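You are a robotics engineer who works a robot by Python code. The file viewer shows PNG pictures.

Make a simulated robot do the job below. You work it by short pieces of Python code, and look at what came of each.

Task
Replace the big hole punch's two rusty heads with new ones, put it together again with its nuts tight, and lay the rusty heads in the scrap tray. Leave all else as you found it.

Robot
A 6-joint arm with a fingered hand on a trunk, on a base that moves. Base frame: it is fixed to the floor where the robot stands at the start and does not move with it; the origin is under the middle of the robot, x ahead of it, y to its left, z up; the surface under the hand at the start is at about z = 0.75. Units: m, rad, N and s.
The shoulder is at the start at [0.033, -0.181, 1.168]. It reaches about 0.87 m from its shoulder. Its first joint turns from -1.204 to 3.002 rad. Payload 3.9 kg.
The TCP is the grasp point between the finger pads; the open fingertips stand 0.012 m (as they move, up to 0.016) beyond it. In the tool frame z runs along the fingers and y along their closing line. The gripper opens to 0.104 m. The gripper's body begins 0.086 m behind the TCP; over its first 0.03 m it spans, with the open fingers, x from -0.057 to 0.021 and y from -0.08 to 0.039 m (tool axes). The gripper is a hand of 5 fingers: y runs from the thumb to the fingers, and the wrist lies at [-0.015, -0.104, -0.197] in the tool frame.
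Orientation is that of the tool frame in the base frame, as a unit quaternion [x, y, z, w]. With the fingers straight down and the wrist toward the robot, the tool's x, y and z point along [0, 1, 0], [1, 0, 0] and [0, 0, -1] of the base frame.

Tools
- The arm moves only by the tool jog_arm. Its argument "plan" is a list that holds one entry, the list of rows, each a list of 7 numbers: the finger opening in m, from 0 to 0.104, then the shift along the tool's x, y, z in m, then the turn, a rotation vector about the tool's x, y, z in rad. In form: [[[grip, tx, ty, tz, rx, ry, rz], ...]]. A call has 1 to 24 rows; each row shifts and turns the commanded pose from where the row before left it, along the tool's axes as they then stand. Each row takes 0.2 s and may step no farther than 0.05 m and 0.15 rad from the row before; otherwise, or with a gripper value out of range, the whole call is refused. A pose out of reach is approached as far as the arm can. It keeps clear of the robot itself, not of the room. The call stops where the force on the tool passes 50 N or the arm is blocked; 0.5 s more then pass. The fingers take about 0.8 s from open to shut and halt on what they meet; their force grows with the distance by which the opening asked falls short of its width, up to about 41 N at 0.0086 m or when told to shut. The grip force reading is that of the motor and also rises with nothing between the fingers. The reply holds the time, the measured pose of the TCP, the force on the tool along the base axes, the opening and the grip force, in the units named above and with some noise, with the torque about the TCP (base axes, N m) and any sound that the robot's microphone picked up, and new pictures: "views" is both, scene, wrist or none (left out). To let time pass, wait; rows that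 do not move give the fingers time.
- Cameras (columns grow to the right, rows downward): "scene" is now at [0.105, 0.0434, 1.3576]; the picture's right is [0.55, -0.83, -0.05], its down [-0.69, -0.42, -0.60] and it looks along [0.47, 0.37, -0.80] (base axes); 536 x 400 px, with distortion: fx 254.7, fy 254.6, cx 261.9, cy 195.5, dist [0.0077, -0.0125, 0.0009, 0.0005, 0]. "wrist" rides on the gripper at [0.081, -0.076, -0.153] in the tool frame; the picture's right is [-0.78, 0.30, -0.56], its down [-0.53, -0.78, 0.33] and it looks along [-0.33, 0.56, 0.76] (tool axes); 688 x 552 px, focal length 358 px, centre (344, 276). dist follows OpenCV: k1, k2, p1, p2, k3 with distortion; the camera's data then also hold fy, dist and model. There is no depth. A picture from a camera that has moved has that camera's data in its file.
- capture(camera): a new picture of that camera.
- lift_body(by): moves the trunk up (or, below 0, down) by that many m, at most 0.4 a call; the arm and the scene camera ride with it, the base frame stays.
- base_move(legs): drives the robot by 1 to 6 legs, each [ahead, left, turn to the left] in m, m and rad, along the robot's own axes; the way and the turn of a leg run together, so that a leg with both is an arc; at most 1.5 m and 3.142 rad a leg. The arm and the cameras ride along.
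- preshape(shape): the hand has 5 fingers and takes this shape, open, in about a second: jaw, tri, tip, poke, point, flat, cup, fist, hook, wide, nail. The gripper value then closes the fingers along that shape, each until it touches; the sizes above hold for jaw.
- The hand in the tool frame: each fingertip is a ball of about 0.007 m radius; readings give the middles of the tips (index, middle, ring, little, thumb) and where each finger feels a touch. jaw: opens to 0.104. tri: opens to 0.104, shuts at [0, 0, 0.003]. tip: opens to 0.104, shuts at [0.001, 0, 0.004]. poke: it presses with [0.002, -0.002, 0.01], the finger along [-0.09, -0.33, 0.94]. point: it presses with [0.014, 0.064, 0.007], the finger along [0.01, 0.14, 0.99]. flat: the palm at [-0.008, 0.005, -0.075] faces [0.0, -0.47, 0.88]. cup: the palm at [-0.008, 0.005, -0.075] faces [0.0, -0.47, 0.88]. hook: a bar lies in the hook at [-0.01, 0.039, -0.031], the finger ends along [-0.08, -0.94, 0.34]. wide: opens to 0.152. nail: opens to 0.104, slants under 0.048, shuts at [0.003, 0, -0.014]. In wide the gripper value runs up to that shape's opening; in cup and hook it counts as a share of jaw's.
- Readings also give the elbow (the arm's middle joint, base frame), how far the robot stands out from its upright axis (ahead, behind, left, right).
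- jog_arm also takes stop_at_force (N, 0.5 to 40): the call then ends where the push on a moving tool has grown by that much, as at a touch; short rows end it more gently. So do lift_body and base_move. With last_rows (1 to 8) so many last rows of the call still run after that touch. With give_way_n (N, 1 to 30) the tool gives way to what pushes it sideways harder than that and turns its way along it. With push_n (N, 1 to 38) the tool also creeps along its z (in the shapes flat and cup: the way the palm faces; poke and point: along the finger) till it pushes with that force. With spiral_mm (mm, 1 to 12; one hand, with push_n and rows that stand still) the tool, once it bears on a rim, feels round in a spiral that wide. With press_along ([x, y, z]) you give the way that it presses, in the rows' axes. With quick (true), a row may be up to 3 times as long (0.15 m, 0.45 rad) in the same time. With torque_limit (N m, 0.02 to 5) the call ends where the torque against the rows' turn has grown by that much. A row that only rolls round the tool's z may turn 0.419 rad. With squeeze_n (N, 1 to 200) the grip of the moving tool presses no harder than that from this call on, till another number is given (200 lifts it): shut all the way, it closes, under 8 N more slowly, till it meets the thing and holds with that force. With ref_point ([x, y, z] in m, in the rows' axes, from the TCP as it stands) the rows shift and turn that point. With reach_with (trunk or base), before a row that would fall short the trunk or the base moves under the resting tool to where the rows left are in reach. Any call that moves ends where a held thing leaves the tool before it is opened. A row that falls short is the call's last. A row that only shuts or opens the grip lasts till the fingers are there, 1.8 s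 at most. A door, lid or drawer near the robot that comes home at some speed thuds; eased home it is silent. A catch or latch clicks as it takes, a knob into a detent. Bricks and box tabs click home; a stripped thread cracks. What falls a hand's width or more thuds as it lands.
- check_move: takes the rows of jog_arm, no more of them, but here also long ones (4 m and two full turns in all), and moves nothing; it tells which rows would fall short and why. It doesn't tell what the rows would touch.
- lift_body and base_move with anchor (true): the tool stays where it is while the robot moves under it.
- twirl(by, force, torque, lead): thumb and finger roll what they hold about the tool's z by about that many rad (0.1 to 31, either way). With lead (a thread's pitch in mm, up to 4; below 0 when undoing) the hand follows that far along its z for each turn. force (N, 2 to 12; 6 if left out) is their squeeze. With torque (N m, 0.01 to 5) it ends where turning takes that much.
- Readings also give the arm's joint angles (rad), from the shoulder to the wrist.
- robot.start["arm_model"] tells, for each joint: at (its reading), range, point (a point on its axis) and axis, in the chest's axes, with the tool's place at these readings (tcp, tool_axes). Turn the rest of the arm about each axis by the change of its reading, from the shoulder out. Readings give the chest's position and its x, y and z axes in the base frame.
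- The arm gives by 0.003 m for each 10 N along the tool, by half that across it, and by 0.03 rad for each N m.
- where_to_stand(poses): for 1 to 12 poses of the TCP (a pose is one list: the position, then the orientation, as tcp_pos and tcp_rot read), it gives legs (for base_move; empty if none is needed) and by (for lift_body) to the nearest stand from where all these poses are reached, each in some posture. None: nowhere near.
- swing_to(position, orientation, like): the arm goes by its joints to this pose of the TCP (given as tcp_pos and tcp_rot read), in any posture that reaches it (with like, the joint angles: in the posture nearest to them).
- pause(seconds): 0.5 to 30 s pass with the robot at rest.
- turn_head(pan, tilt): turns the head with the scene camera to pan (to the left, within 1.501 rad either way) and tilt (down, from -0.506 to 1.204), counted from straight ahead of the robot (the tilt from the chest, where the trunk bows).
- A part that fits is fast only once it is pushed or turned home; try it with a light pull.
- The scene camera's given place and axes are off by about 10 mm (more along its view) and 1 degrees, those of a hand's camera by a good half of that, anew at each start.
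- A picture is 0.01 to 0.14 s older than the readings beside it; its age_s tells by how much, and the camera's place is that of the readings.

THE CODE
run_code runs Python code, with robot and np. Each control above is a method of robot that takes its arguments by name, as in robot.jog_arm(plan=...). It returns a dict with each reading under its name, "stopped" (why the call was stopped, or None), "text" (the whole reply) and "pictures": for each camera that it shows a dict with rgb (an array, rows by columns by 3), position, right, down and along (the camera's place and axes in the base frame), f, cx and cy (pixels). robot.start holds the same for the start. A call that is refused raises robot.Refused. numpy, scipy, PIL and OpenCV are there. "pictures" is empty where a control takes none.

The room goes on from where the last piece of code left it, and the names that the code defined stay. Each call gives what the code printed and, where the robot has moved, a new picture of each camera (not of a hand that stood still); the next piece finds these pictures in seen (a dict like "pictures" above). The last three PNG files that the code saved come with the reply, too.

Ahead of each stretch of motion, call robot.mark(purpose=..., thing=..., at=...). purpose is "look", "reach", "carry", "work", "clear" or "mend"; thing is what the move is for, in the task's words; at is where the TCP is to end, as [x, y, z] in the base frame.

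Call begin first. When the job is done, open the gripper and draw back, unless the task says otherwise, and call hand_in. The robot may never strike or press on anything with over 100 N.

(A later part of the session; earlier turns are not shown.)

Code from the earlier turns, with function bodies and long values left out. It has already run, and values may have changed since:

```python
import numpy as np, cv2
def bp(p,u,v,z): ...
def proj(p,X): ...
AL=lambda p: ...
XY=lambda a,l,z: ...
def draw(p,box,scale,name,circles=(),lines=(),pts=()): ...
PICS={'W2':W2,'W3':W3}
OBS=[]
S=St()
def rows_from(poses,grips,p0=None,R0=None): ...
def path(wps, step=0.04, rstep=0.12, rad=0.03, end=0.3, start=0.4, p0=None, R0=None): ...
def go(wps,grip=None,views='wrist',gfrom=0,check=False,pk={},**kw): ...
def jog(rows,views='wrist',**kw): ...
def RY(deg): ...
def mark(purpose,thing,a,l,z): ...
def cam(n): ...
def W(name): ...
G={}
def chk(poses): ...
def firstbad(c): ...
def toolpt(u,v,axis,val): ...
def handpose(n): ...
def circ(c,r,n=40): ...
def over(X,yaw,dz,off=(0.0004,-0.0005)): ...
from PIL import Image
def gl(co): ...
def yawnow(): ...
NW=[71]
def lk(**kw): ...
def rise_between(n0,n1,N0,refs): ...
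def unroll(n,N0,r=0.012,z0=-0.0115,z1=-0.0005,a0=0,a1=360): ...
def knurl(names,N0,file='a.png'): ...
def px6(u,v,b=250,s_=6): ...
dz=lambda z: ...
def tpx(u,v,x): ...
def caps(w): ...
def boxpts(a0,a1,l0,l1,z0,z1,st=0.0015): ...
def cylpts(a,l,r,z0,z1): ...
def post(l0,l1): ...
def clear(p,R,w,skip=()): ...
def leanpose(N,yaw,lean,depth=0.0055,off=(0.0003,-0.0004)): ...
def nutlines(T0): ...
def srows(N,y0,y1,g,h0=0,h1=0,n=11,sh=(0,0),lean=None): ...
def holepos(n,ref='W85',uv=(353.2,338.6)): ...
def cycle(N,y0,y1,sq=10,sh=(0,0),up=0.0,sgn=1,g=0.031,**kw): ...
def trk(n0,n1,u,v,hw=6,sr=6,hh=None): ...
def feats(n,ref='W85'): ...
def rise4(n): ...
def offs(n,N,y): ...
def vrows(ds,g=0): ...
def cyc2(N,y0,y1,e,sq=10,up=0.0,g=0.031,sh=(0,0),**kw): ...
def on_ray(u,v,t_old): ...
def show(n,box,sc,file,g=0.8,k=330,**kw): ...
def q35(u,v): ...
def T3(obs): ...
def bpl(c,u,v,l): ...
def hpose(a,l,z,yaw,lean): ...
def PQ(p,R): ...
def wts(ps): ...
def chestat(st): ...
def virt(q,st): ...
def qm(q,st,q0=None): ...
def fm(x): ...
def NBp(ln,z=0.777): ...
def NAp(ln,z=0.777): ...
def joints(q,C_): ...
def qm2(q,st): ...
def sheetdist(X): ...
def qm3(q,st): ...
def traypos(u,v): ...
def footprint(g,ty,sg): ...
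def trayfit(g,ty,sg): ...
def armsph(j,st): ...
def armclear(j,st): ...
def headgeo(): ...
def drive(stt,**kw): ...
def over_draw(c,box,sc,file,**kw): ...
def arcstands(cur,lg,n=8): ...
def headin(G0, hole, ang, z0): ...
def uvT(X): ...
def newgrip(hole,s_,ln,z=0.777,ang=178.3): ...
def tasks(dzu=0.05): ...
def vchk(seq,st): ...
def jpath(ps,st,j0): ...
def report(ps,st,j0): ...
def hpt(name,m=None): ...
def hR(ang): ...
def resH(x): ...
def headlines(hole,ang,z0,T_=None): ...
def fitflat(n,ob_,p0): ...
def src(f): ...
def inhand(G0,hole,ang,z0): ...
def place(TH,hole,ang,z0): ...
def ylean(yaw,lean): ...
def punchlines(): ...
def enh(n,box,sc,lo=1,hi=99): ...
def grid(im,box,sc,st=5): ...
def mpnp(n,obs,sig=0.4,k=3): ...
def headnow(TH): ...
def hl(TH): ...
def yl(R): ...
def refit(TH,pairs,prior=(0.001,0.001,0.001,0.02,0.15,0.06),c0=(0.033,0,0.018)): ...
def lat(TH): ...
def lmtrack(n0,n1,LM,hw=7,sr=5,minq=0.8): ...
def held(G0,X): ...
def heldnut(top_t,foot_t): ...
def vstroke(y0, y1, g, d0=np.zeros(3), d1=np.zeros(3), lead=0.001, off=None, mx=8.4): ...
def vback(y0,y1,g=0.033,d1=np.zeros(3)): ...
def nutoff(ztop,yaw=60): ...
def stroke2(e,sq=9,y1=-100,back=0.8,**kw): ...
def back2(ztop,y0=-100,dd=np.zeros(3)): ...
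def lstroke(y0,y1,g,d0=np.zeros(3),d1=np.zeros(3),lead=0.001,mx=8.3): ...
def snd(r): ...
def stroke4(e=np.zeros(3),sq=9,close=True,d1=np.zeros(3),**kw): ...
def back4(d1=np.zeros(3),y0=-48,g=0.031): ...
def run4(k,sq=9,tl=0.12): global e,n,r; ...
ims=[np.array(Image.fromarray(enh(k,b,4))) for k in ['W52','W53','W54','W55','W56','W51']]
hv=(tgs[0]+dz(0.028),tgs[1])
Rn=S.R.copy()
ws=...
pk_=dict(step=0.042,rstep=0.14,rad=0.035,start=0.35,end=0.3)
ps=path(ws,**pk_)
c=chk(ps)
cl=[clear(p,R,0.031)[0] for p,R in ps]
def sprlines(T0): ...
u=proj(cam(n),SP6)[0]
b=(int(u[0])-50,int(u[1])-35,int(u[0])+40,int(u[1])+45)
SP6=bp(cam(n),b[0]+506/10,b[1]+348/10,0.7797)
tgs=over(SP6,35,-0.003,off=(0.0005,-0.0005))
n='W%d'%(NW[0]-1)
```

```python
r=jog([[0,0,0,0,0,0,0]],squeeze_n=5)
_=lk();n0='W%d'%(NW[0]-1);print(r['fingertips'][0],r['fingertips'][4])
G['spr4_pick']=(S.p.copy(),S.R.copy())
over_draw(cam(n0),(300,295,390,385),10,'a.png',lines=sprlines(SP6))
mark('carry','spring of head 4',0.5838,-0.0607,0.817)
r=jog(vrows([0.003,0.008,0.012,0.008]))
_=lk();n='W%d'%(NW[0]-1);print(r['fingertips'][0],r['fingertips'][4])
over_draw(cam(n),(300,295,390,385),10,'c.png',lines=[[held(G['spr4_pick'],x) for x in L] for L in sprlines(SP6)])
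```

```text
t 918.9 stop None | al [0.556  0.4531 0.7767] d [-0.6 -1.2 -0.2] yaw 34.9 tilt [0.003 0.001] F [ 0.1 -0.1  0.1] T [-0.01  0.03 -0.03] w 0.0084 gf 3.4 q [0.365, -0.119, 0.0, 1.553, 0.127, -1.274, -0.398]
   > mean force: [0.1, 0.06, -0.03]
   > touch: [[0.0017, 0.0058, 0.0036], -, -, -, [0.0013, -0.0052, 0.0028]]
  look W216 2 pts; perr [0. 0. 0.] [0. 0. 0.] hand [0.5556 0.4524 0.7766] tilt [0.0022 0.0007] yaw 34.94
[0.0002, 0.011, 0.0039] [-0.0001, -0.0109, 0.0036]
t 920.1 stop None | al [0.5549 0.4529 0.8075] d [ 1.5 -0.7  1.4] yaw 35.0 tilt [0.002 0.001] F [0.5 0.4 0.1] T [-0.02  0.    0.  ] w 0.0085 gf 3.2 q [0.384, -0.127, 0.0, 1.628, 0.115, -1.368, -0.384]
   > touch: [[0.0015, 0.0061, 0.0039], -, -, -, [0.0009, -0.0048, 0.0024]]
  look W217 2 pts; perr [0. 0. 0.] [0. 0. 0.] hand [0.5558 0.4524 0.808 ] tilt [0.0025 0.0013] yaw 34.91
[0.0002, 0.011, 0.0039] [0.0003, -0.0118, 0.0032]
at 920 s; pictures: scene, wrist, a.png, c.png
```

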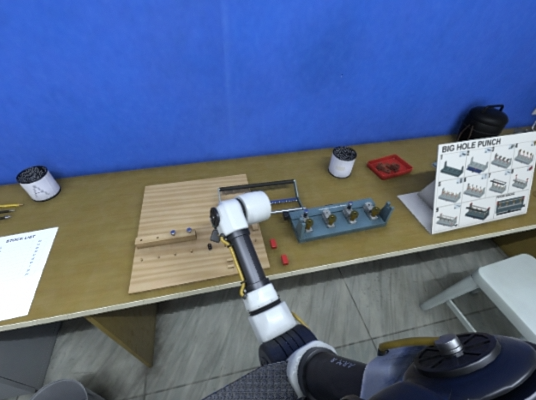

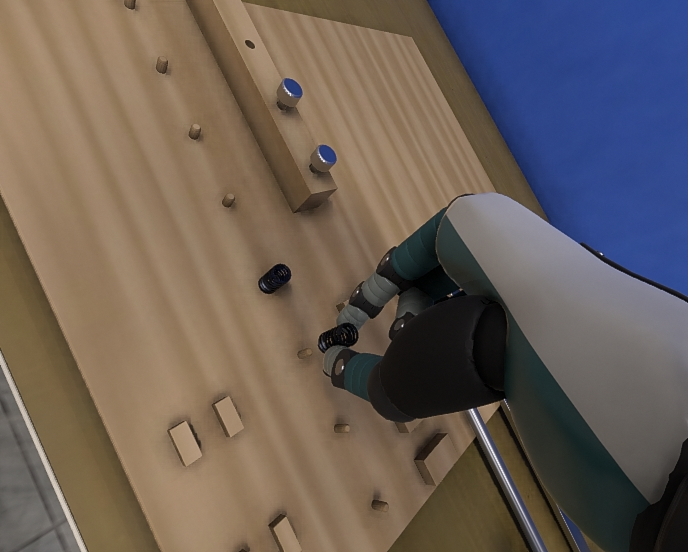

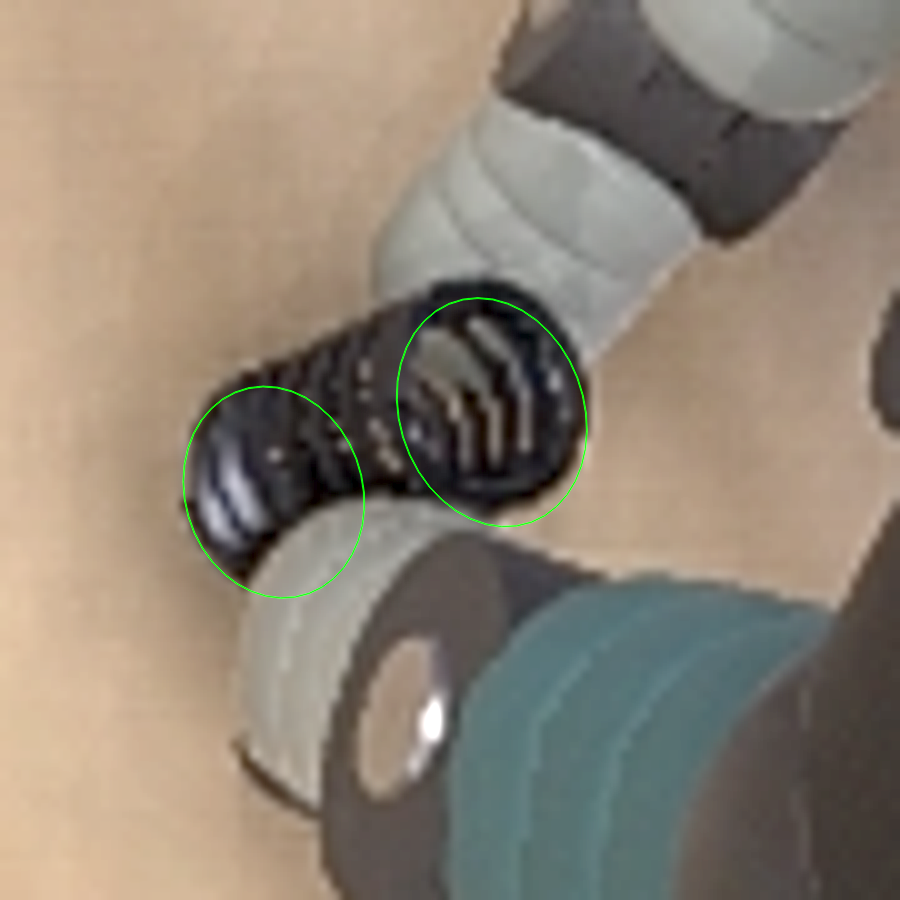

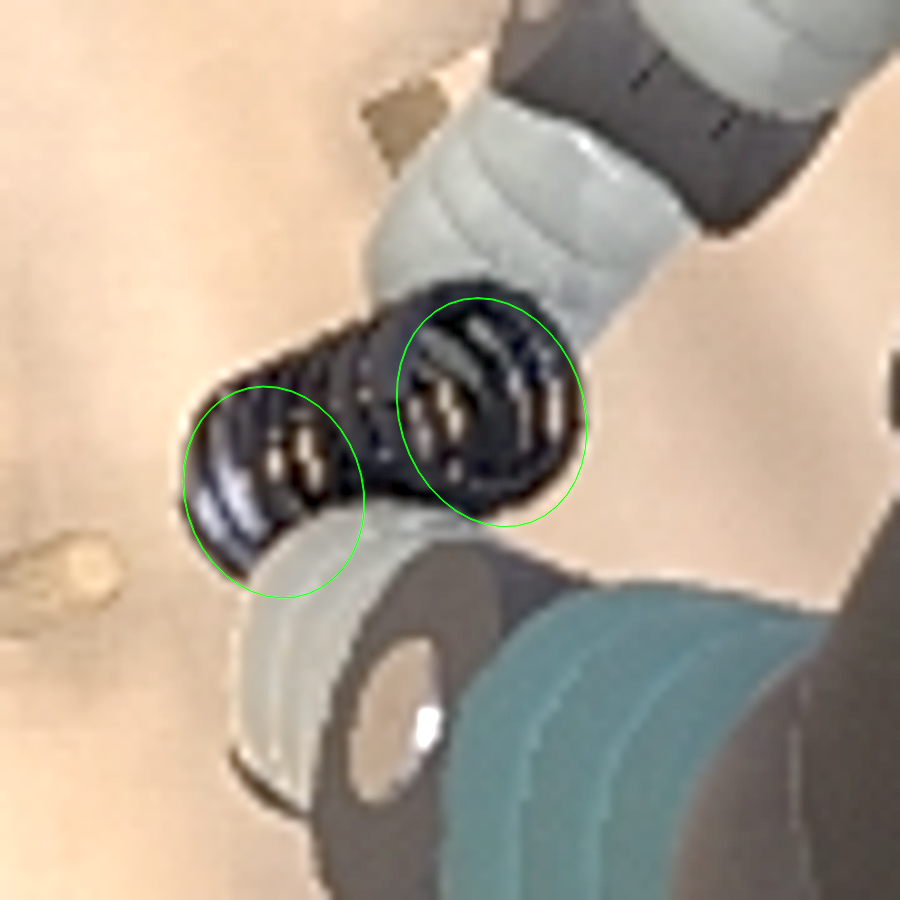

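```python
G0=G['spr4_pick']
top_t=toolpt(348.6,335.6,2,-0.003);bot_t=toolpt(327.2,343.5,2,0.018);print(top_t,bot_t)
SE4=XY(0.5838,-0.0607,0.8025)
Rn=RY(-45);hv=(SE4+dz(0.012)-Rn@bot_t,Rn);print(AL(hv[0]))
ws=[(XY(0.567,0.41,0.86),RY(28)),(XY(0.59,0.22,0.882),RY(-5)),(XY(0.595,0.02,0.878),RY(-35)),(hv[0]+XY(0.004,0.012,0.03),RY(-44)),hv]
pk_=dict(step=0.04,rstep=0.14,rad=0.04,start=0.4,end=0.25)
ps=path(ws,**pk_);c=chk(ps);print(len(ps),c['text'][:60]);assert firstbad(c) is None
cl=[clear(p,R,0.008)[0] for p,R in ps];print(np.array(cl));assert min(cl)>6
r=go(ws,grip=0,pk=pk_,squeeze_n=6)
_=lk();n='W%d'%(NW[0]-1);print([(o[0]) for o in OBS if o[1]==n])
def heldspr(): return [circ(S.p+S.R@top_t,0.00575),circ(S.p+S.R@bot_t,0.00575)]
def seatlines(X): return [circ(X,0.0105),circ(X,0.0072),circ(X-dz(0.004),0.0033)]
print('bottom',AL(S.p+S.R@bot_t))
over_draw(cam(n),(275,300,380,390),9,'c.png',lines=heldspr()+seatlines(SE4))
Image.fromarray(grid(enh(n,(275,300,380,390),9),(275,300,380,390),9)).save('b.png')
```

```text
[ 0.0022  0.     -0.003 ] [0.002  0.0002 0.018 ]
[ 0.5822 -0.062   0.8325]
17 every row is in reach
fingertips at the last pose, as now be
[186.3 171.2 147.4 119.   94.   64.2  41.   36.8  40.2  53.9  70.   45.1  34.7  37.3  43.8  27.8  19. ]
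t 924.6 stop None | al [ 0.584  -0.0634  0.8343] d [-0.7  1.4 -1.6] yaw -44.9 tilt [-0.002 -0.005] F [ 0.2  0.  -0.8] T [-0.02 -0.01 -0.02] w 0.0085 gf 2.7 q [0.382, 0.778, 0.0, 1.166, 0.267, -1.136, 0.803]
   > touch: [[0.0017, 0.0067, 0.0041], -, -, -, [0.0009, -0.0047, 0.0026]]
  look W218 3 pts; perr [0.2 0.7 0.3] [ 0.2 -0.3 -0.2] hand [ 0.584  -0.0623  0.8342] tilt [-0.0016 -0.004 ] yaw -44.83
['seam3a', 'seam3b', 'speckE']
bottom [ 0.5855 -0.0611  0.8162]
at 925 s; pictures: scene, wrist, c.png, b.png
```

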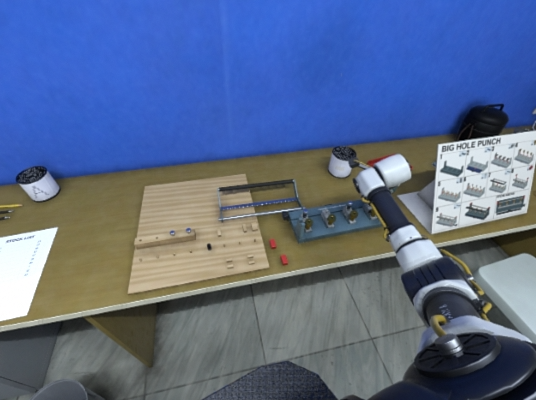

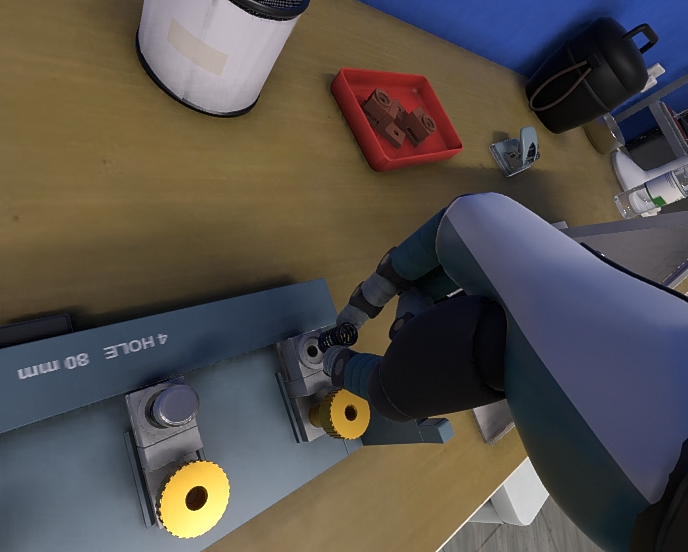

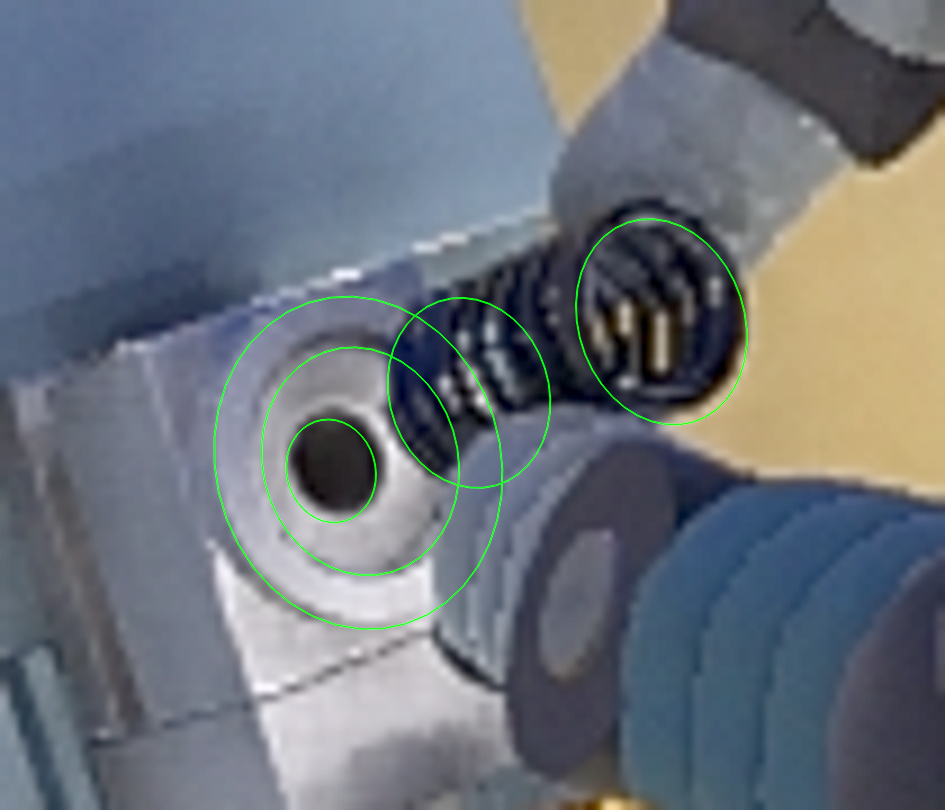

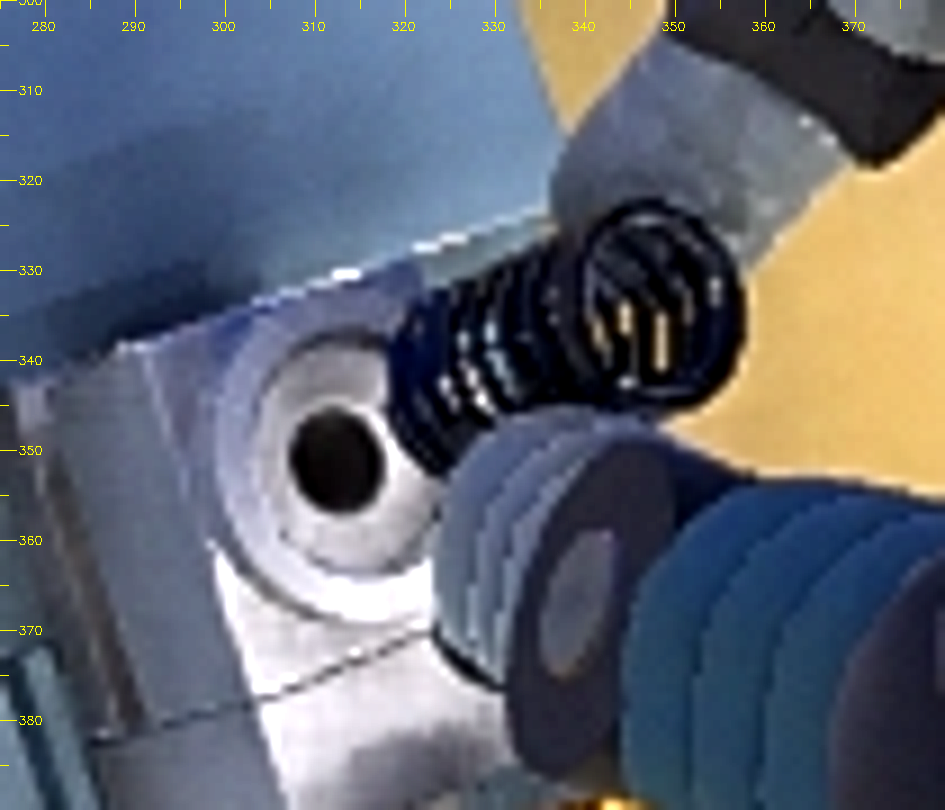

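```python
top_t=toolpt(348.3,333.9,2,-0.003);bot_t=toolpt(327.1,342.6,2,0.018);print(top_t,bot_t)
H=bp(cam(n),315.0,350.5,0.8025);Hb=bp(cam(n),312.5,351.0,0.799);print(AL(H),AL(Hb));H=(H+Hb+dz(0.0035))/2
Rn=S.R.copy();p0=H-Rn@bot_t;print(AL(p0-S.p))
p0=p0-(p0-S.p)*[0.15,0.15,0]
ps=[(p0+dz(k),Rn) for k in (0.008,0.003,0.0005,-0.0015,-0.003,-0.004)]
r=jog(rows_from(ps,[0]*len(ps)),stop_at_force=1.5)
_=lk();n='W%d'%(NW[0]-1)
print('bottom',AL(S.p+S.R@bot_t))
over_draw(cam(n),(285,300,380,390),9,'c.png',lines=heldspr()+seatlines(H))
Image.fromarray(grid(enh(n,(285,300,380,390),9),(285,300,380,390),9)).save('b.png')
```

```text
[ 0.0027  0.0008 -0.003 ] [0.0023 0.0006 0.018 ]
[ 0.5841 -0.0607  0.8025] [ 0.5843 -0.0611  0.799 ]
[-0.0017  0.0003 -0.0137]
t 927.1 stop stopped in row 6: the force on the tool changed by as much as was asked; the commanded pose now lies on the row's line, as far along as the tool got | al [ 0.5822 -0.0625  0.8176] d [0.  1.  0.5] yaw -44.8 tilt [-0.003 -0.004] F [-0.5  0.2  0.4] T [-0.02  0.01 -0.02] w 0.0086 gf 2.8 q [0.377, 0.757, 0.0, 1.131, 0.25, -1.096, 0.803]
   > touch: [[0.0024, 0.0064, 0.0042], -, -, -, [0.0009, -0.0052, 0.0036]]
   > stopped in row 6: the force on the tool changed by as much as was asked; the commanded pose now lies on the row's line, as far along as the tool got
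  look W219 2 pts; perr [0. 0. 0.] [0. 0. 0.] hand [ 0.5824 -0.0622  0.8178] tilt [-0.0019 -0.0041] yaw -44.78
bottom [ 0.5844 -0.0611  0.7998]
at 927 s; pictures: scene, wrist, c.png, b.png
```

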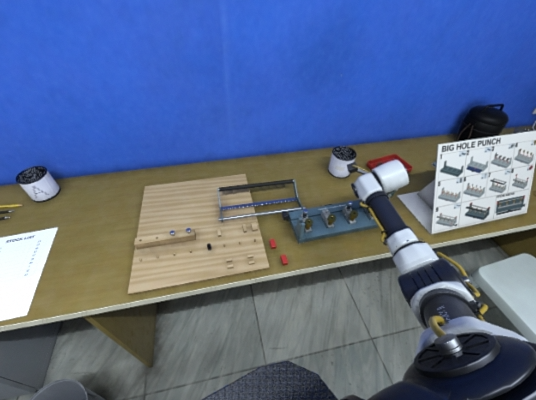

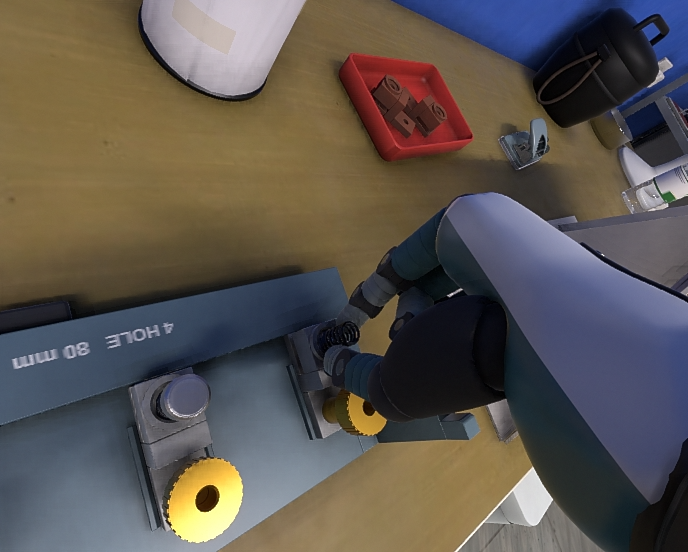

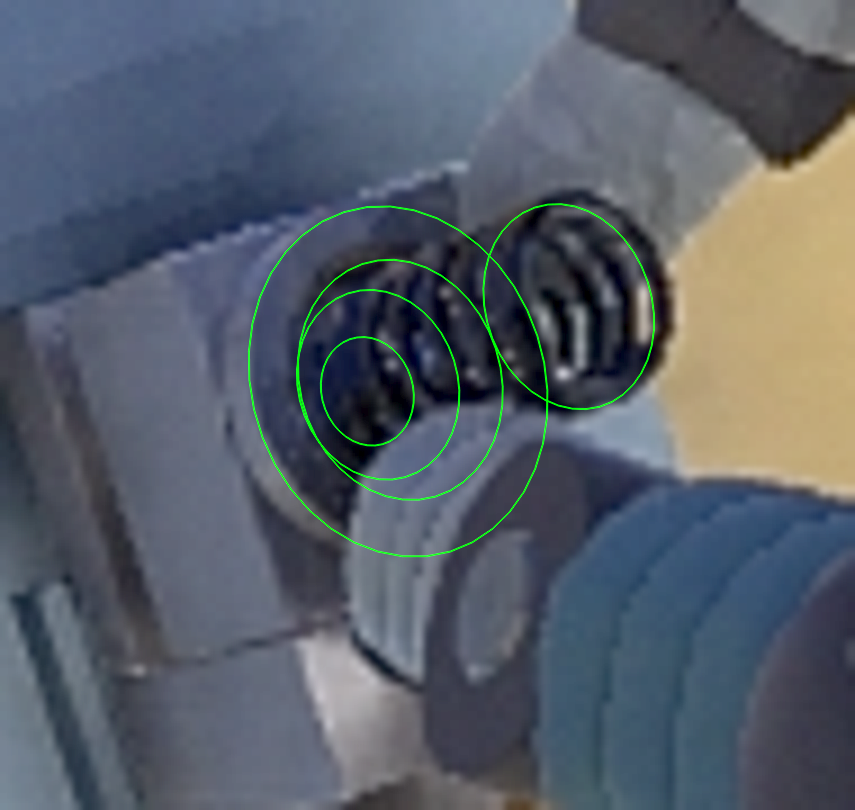

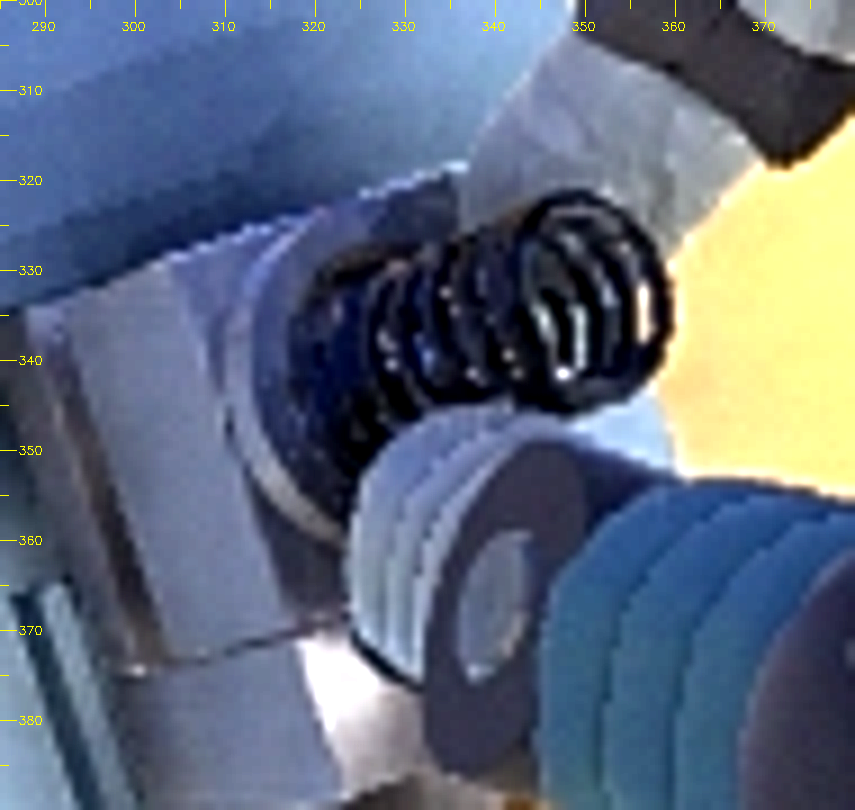

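```python
mark('clear','spring of head 4',0.584,-0.06,0.85)
r=jog([[0.022,0,0,0,0,0,0]]+vrows([0.005,0.014,0.013],g=0.022))
_=lk();n='W%d'%(NW[0]-1)
b=(270,305,370,395)
over_draw(cam(n),b,9,'c.png',lines=sprlines(H+dz(0.018))+seatlines(H)[:2])
Image.fromarray(grid(enh(n,b,9),b,9)).save('b.png')
```

```text
t 929.0 stop None | al [ 0.5822 -0.0623  0.8496] d [-0.9  1.2  0.3] yaw -44.8 tilt [-0.001 -0.005] F [ 0.2  0.5 -0.4] T [ 0.02  0.   -0.02] w 0.0218 gf 0.0 q [0.367, 0.805, 0.0, 1.22, 0.291, -1.176, 0.815]
  look W220 3 pts; perr [ 0.1  0.4 -0.1] [-0.1  0.1 -0.6] hand [ 0.5818 -0.0613  0.8497] tilt [-0.0013 -0.0045] yaw -44.81
at 929 s; pictures: scene, wrist, c.png, b.png
```

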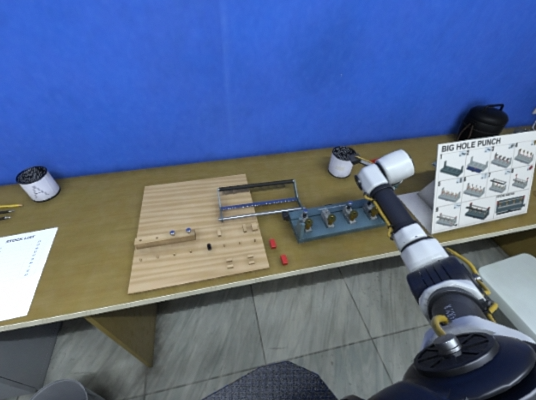

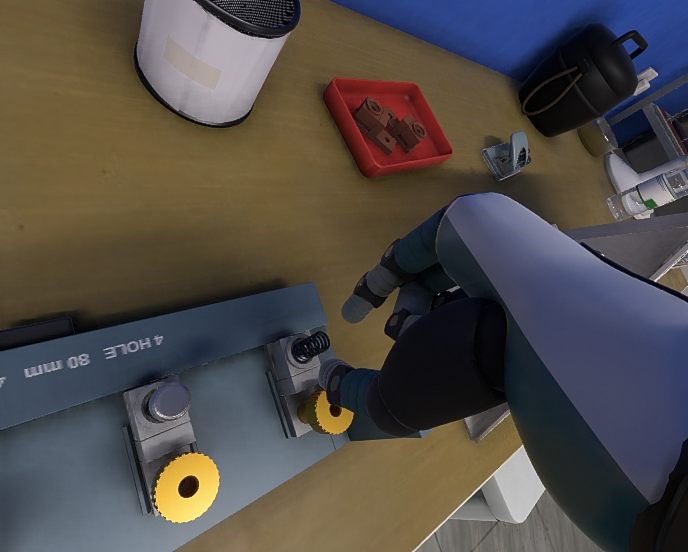

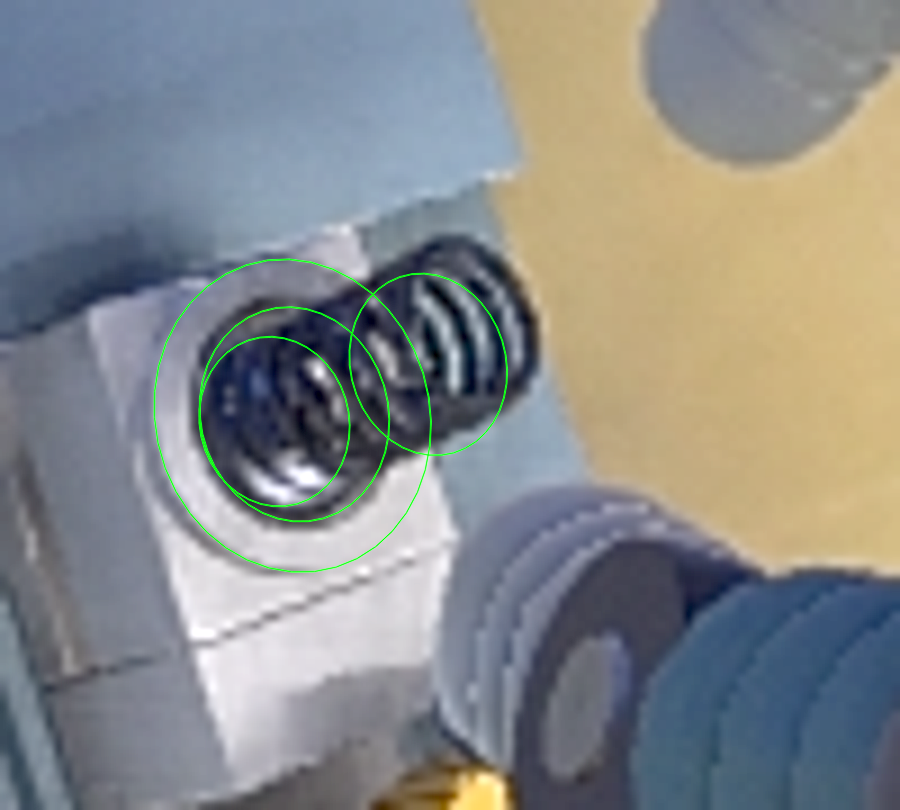

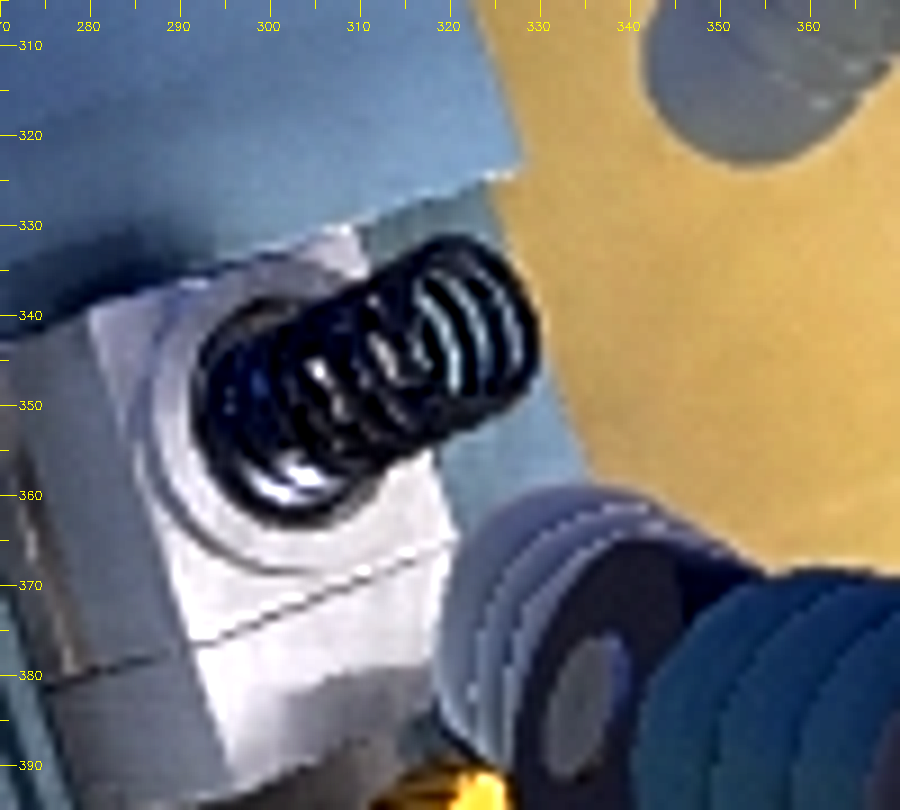

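```python
def crop_at(n,X,w=45,sc=10,**kw):
    u=proj(cam(n),X)[0];b=(int(u[0])-w,int(u[1])-w,int(u[0])+w,int(u[1])+w)
    x_=draw(cam(n),b,sc,None,**kw);return np.clip((x_/255.)**0.6*340,0,255).astype(np.uint8),b
A_,b1=crop_at('W50',XY(0.5838,-0.0607,0.81),w=35,sc=11,lines=sprlines(XY(0.5838,-0.0607,0.8205)))
B_,b2=crop_at('W220',XY(0.5838,-0.0607,0.81),w=35,sc=11,lines=sprlines(XY(0.5838,-0.0607,0.8205)))
Image.fromarray(np.hstack([A_,B_])).save('a.png')
A_,b1=crop_at('W50',XY(0.5838,-0.0607,0.81),w=35,sc=11)
B_,b2=crop_at('W220',XY(0.5838,-0.0607,0.81),w=35,sc=11)
Image.fromarray(np.hstack([A_,B_])).save('b.png');print(b1,b2)
```

```text
(280, 314, 350, 384) (273, 314, 343, 384)
at 929 s; pictures: a.png, b.png
```

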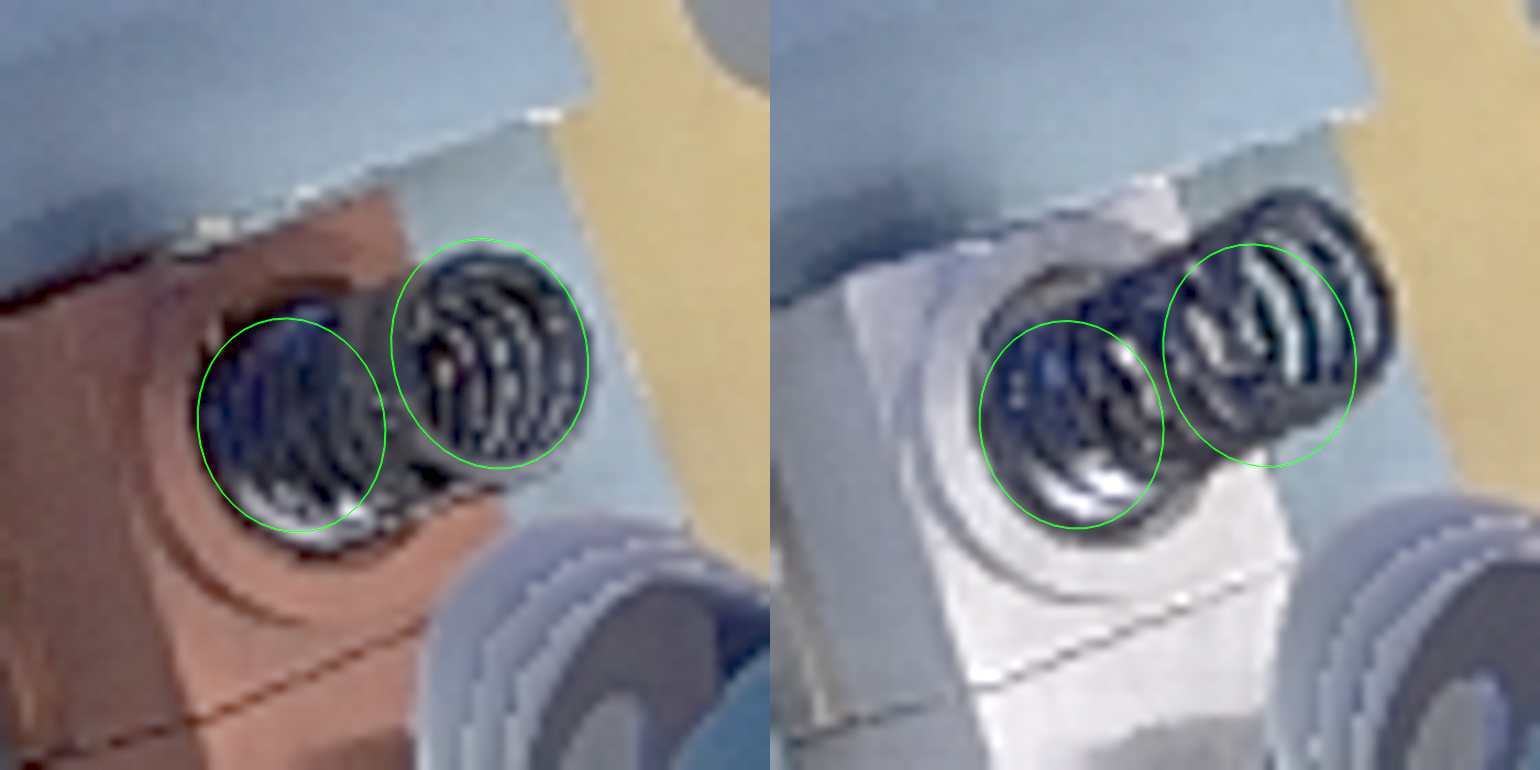

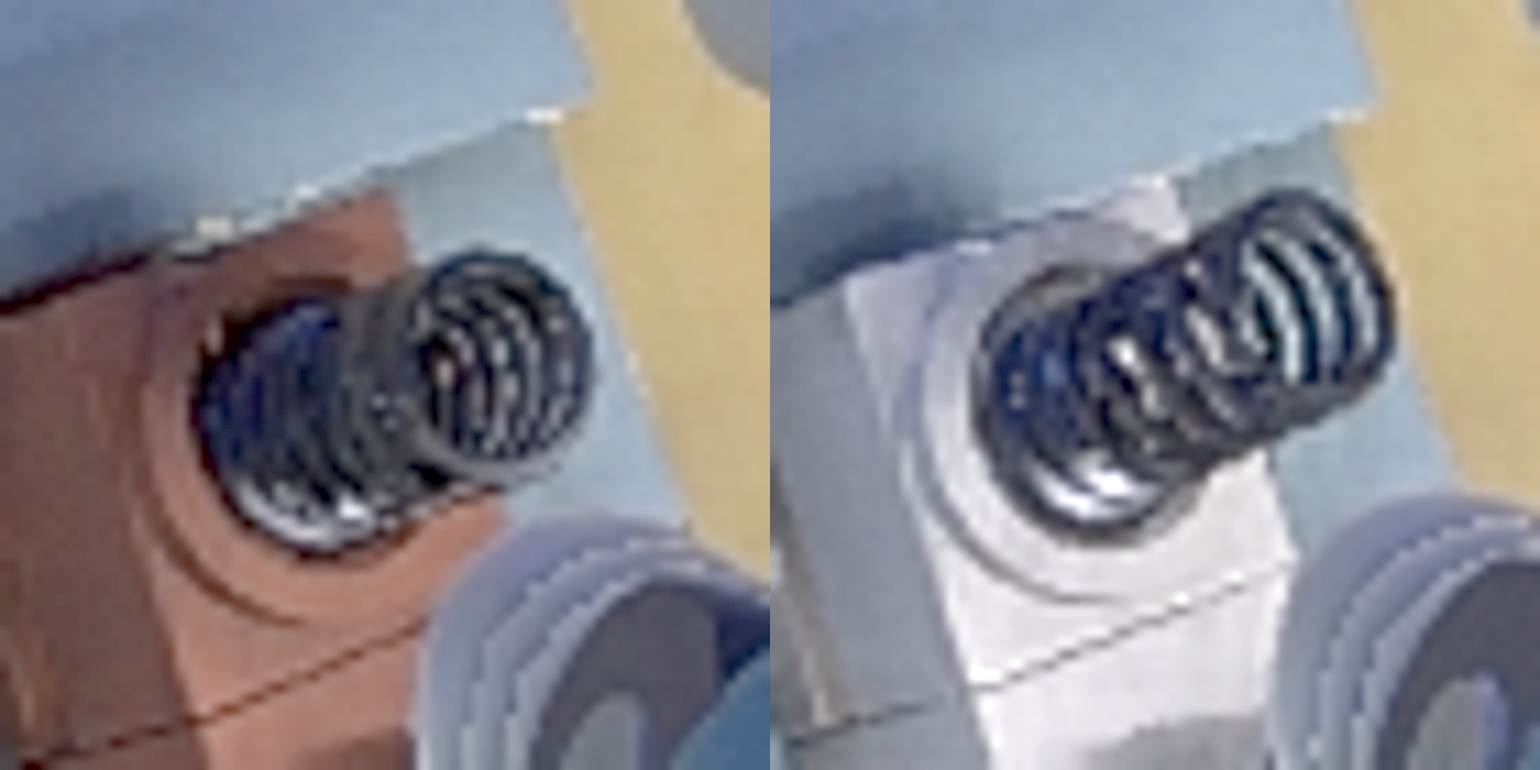

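```python
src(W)
r_=robot.capture(camera='wrist');print(r_.keys())
pic=r_['pictures']['wrist']
im=np.array(Image.fromarray(pic['rgb']).crop(b2).resize((770,770),Image.BICUBIC))
Image.fromarray(np.hstack([B_,np.clip((im/255.)**0.6*340,0,255).astype(np.uint8)])).save('b.png')
```

```text
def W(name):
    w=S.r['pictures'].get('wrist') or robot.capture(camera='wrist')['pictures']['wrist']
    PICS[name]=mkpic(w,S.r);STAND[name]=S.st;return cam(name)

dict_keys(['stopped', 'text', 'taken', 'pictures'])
at 929 s; pictures: b.png
```

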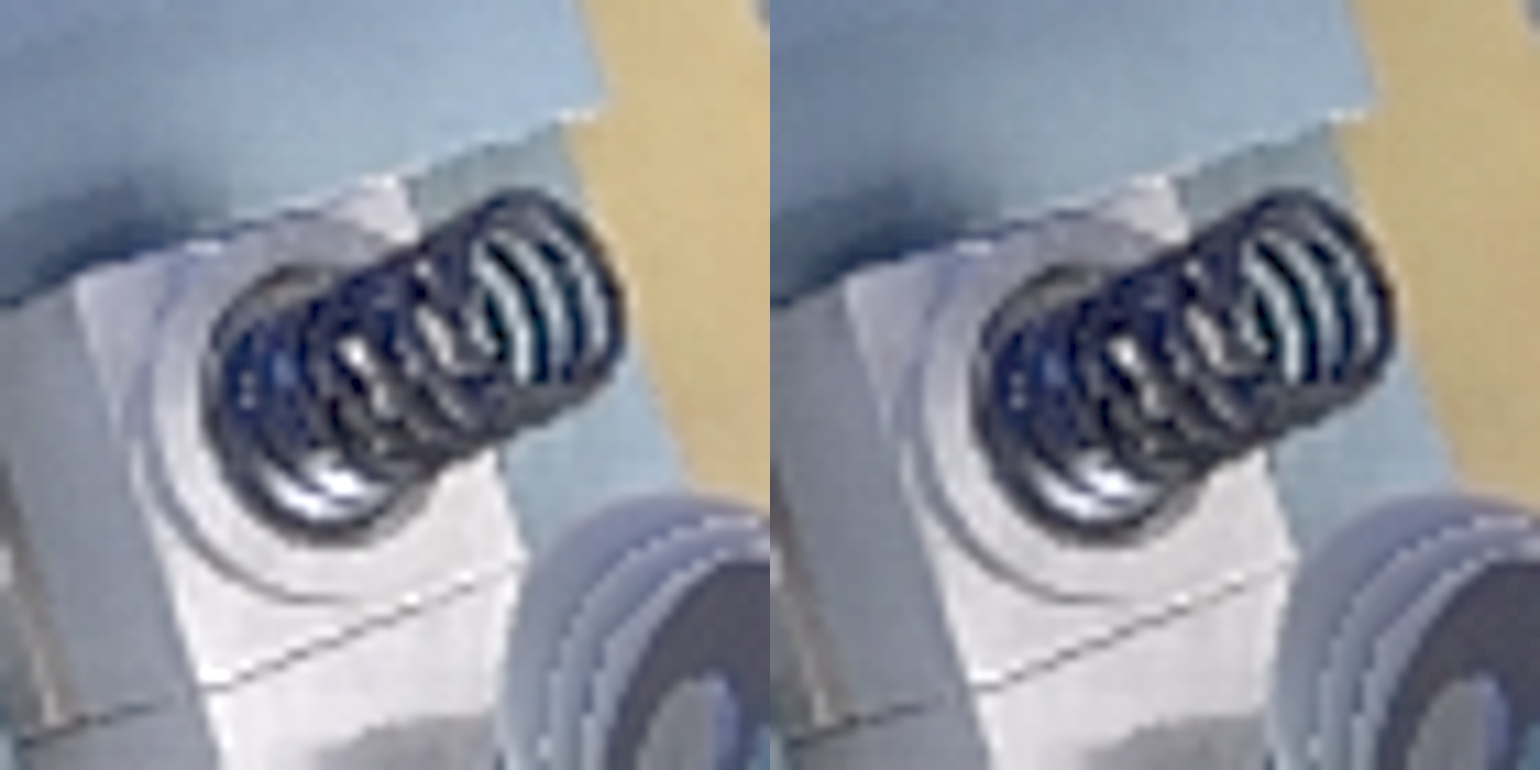

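```python
c_=cam('W220')
Ft=bp(c_,301.4,353.3,0.8003);Tp=bp(c_,321.2,341.0,0.821);Rc=bp(c_,273+297/11,314+408/11,0.8025)
print('foot',AL(Ft),'top',AL(Tp),'ring',AL(Rc),'H',AL(H),np.linalg.norm(Tp-Ft))
c5=cam('W50');print('orig top',AL(bp(c5,280+497/11,314+363/11,0.8205)),'orig ring',AL(bp(c5,280+312/11,314+425/11,0.8025)))
ax=(Tp-Ft)/np.linalg.norm(Tp-Ft);print('tilt',np.degrees(np.arccos(ax[2])),'in tool',RY(-45).T@ax)
def tcirc(c,ax,r_):
    u=np.cross(ax,[0,1,0]);u/=np.linalg.norm(u);v=np.cross(ax,u);return [c+r_*(np.cos(t)*u+np.sin(t)*v) for t in np.linspace(0,2*np.pi,40)]
A_,_=crop_at('W220',XY(0.5838,-0.0607,0.81),w=35,sc=11,lines=[tcirc(Ft,ax,0.0058),tcirc(Tp,ax,0.0058),circ(Rc,0.0105),circ(Rc,0.0076)])
B2,_=crop_at('W218',XY(0.5838,-0.0607,0.80),w=35,sc=11,lines=[circ(H,0.0105),circ(H,0.0076),circ(H-dz(0.003),0.0066)])
Image.fromarray(np.hstack([A_,B2])).save('a.png')
A_,_=crop_at('W147',XY(0.5835,0.099,0.80),w=28,sc=14)
B2,_=crop_at('W167',XY(0.5835,0.099,0.80),w=28,sc=14)
Image.fromarray(np.hstack([A_,B2])).save('b.png')
```

```text
foot [ 0.5832 -0.0607  0.8003] top [ 0.5859 -0.0638  0.821 ] ring [ 0.5847 -0.059   0.8025] H [ 0.5842 -0.0609  0.8025] 0.021110194937612202
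orig top [ 0.5832 -0.0608  0.8205] orig ring [ 0.5834 -0.0601  0.8025]
tilt 11.313380951953727 in tool [-0.0143  0.1957 -0.9806]
at 929 s; pictures: a.png, b.png
```

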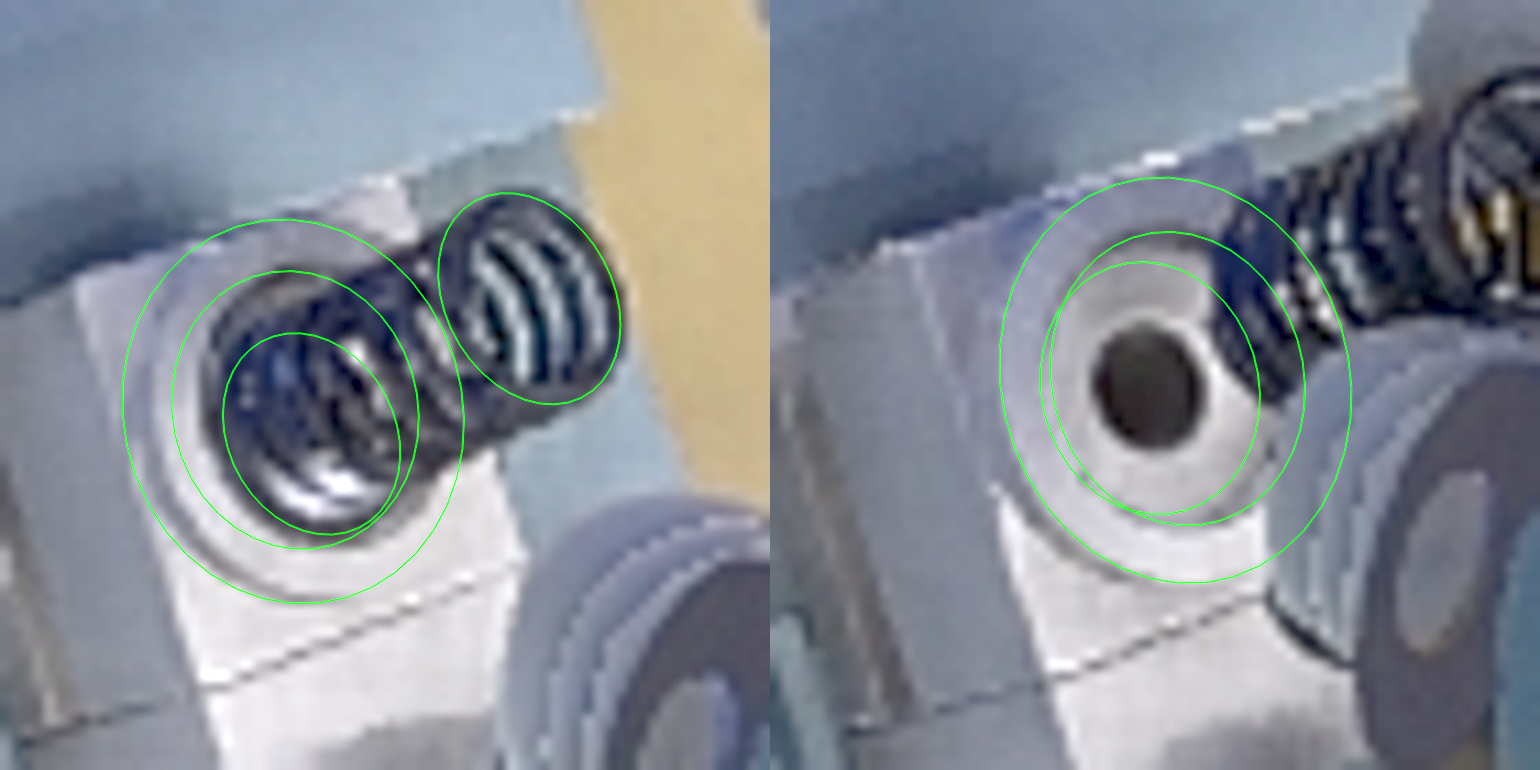

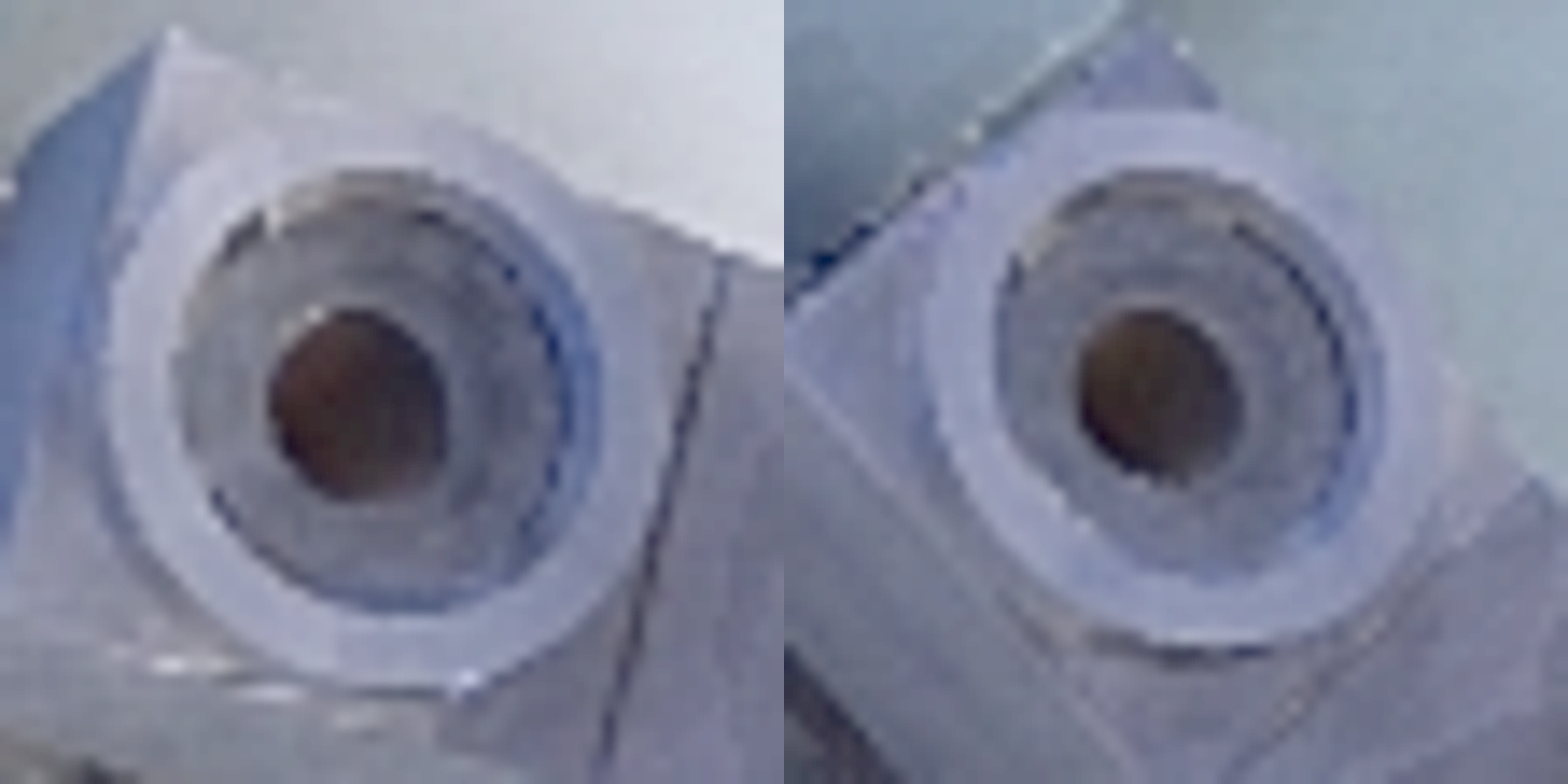

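```python
mark('mend','spring of head 4',0.5842,-0.0612,0.817)
Rn=RY(-45)
tg_=(H*[1,1,0]+dz(0.8172)+Rn@np.array([-0.0004-0.0006,0.0008+0.0003,0]),Rn);print(AL(tg_[0]))
r=go([tg_],grip=0.024,pk=dict(step=0.012),stop_at_force=2)
_=lk();n='W%d'%(NW[0]-1)
b=(290,300,385,385)
over_draw(cam(n),b,10,'c.png',lines=[tcirc(Ft,ax,0.0058),tcirc(Tp,ax,0.0058)]+seatlines(H)[:1])
print('off',np.round(Rn.T@(S.p-tg_[0])*1000,1))
```

```text
[ 0.5843 -0.0624  0.8172]
t 931.3 stop None | al [ 0.5854 -0.0639  0.8193] d [-1.  -0.6 -1.5] yaw -44.8 tilt [-0.    -0.005] F [-0.8  0.1  0.1] T [ 0.   -0.03  0.02] w 0.0226 gf 0.0 q [0.393, 0.754, 0.0, 1.115, 0.246, -1.091, 0.794]
  look W221 1 pts; perr [0. 0. 0.] [0. 0. 0.] hand [ 0.5847 -0.064   0.8185] tilt [-0.0009 -0.0049] yaw -44.80
off [-0.8  1.4 -1.3]
at 931 s; pictures: scene, wrist, c.png
```

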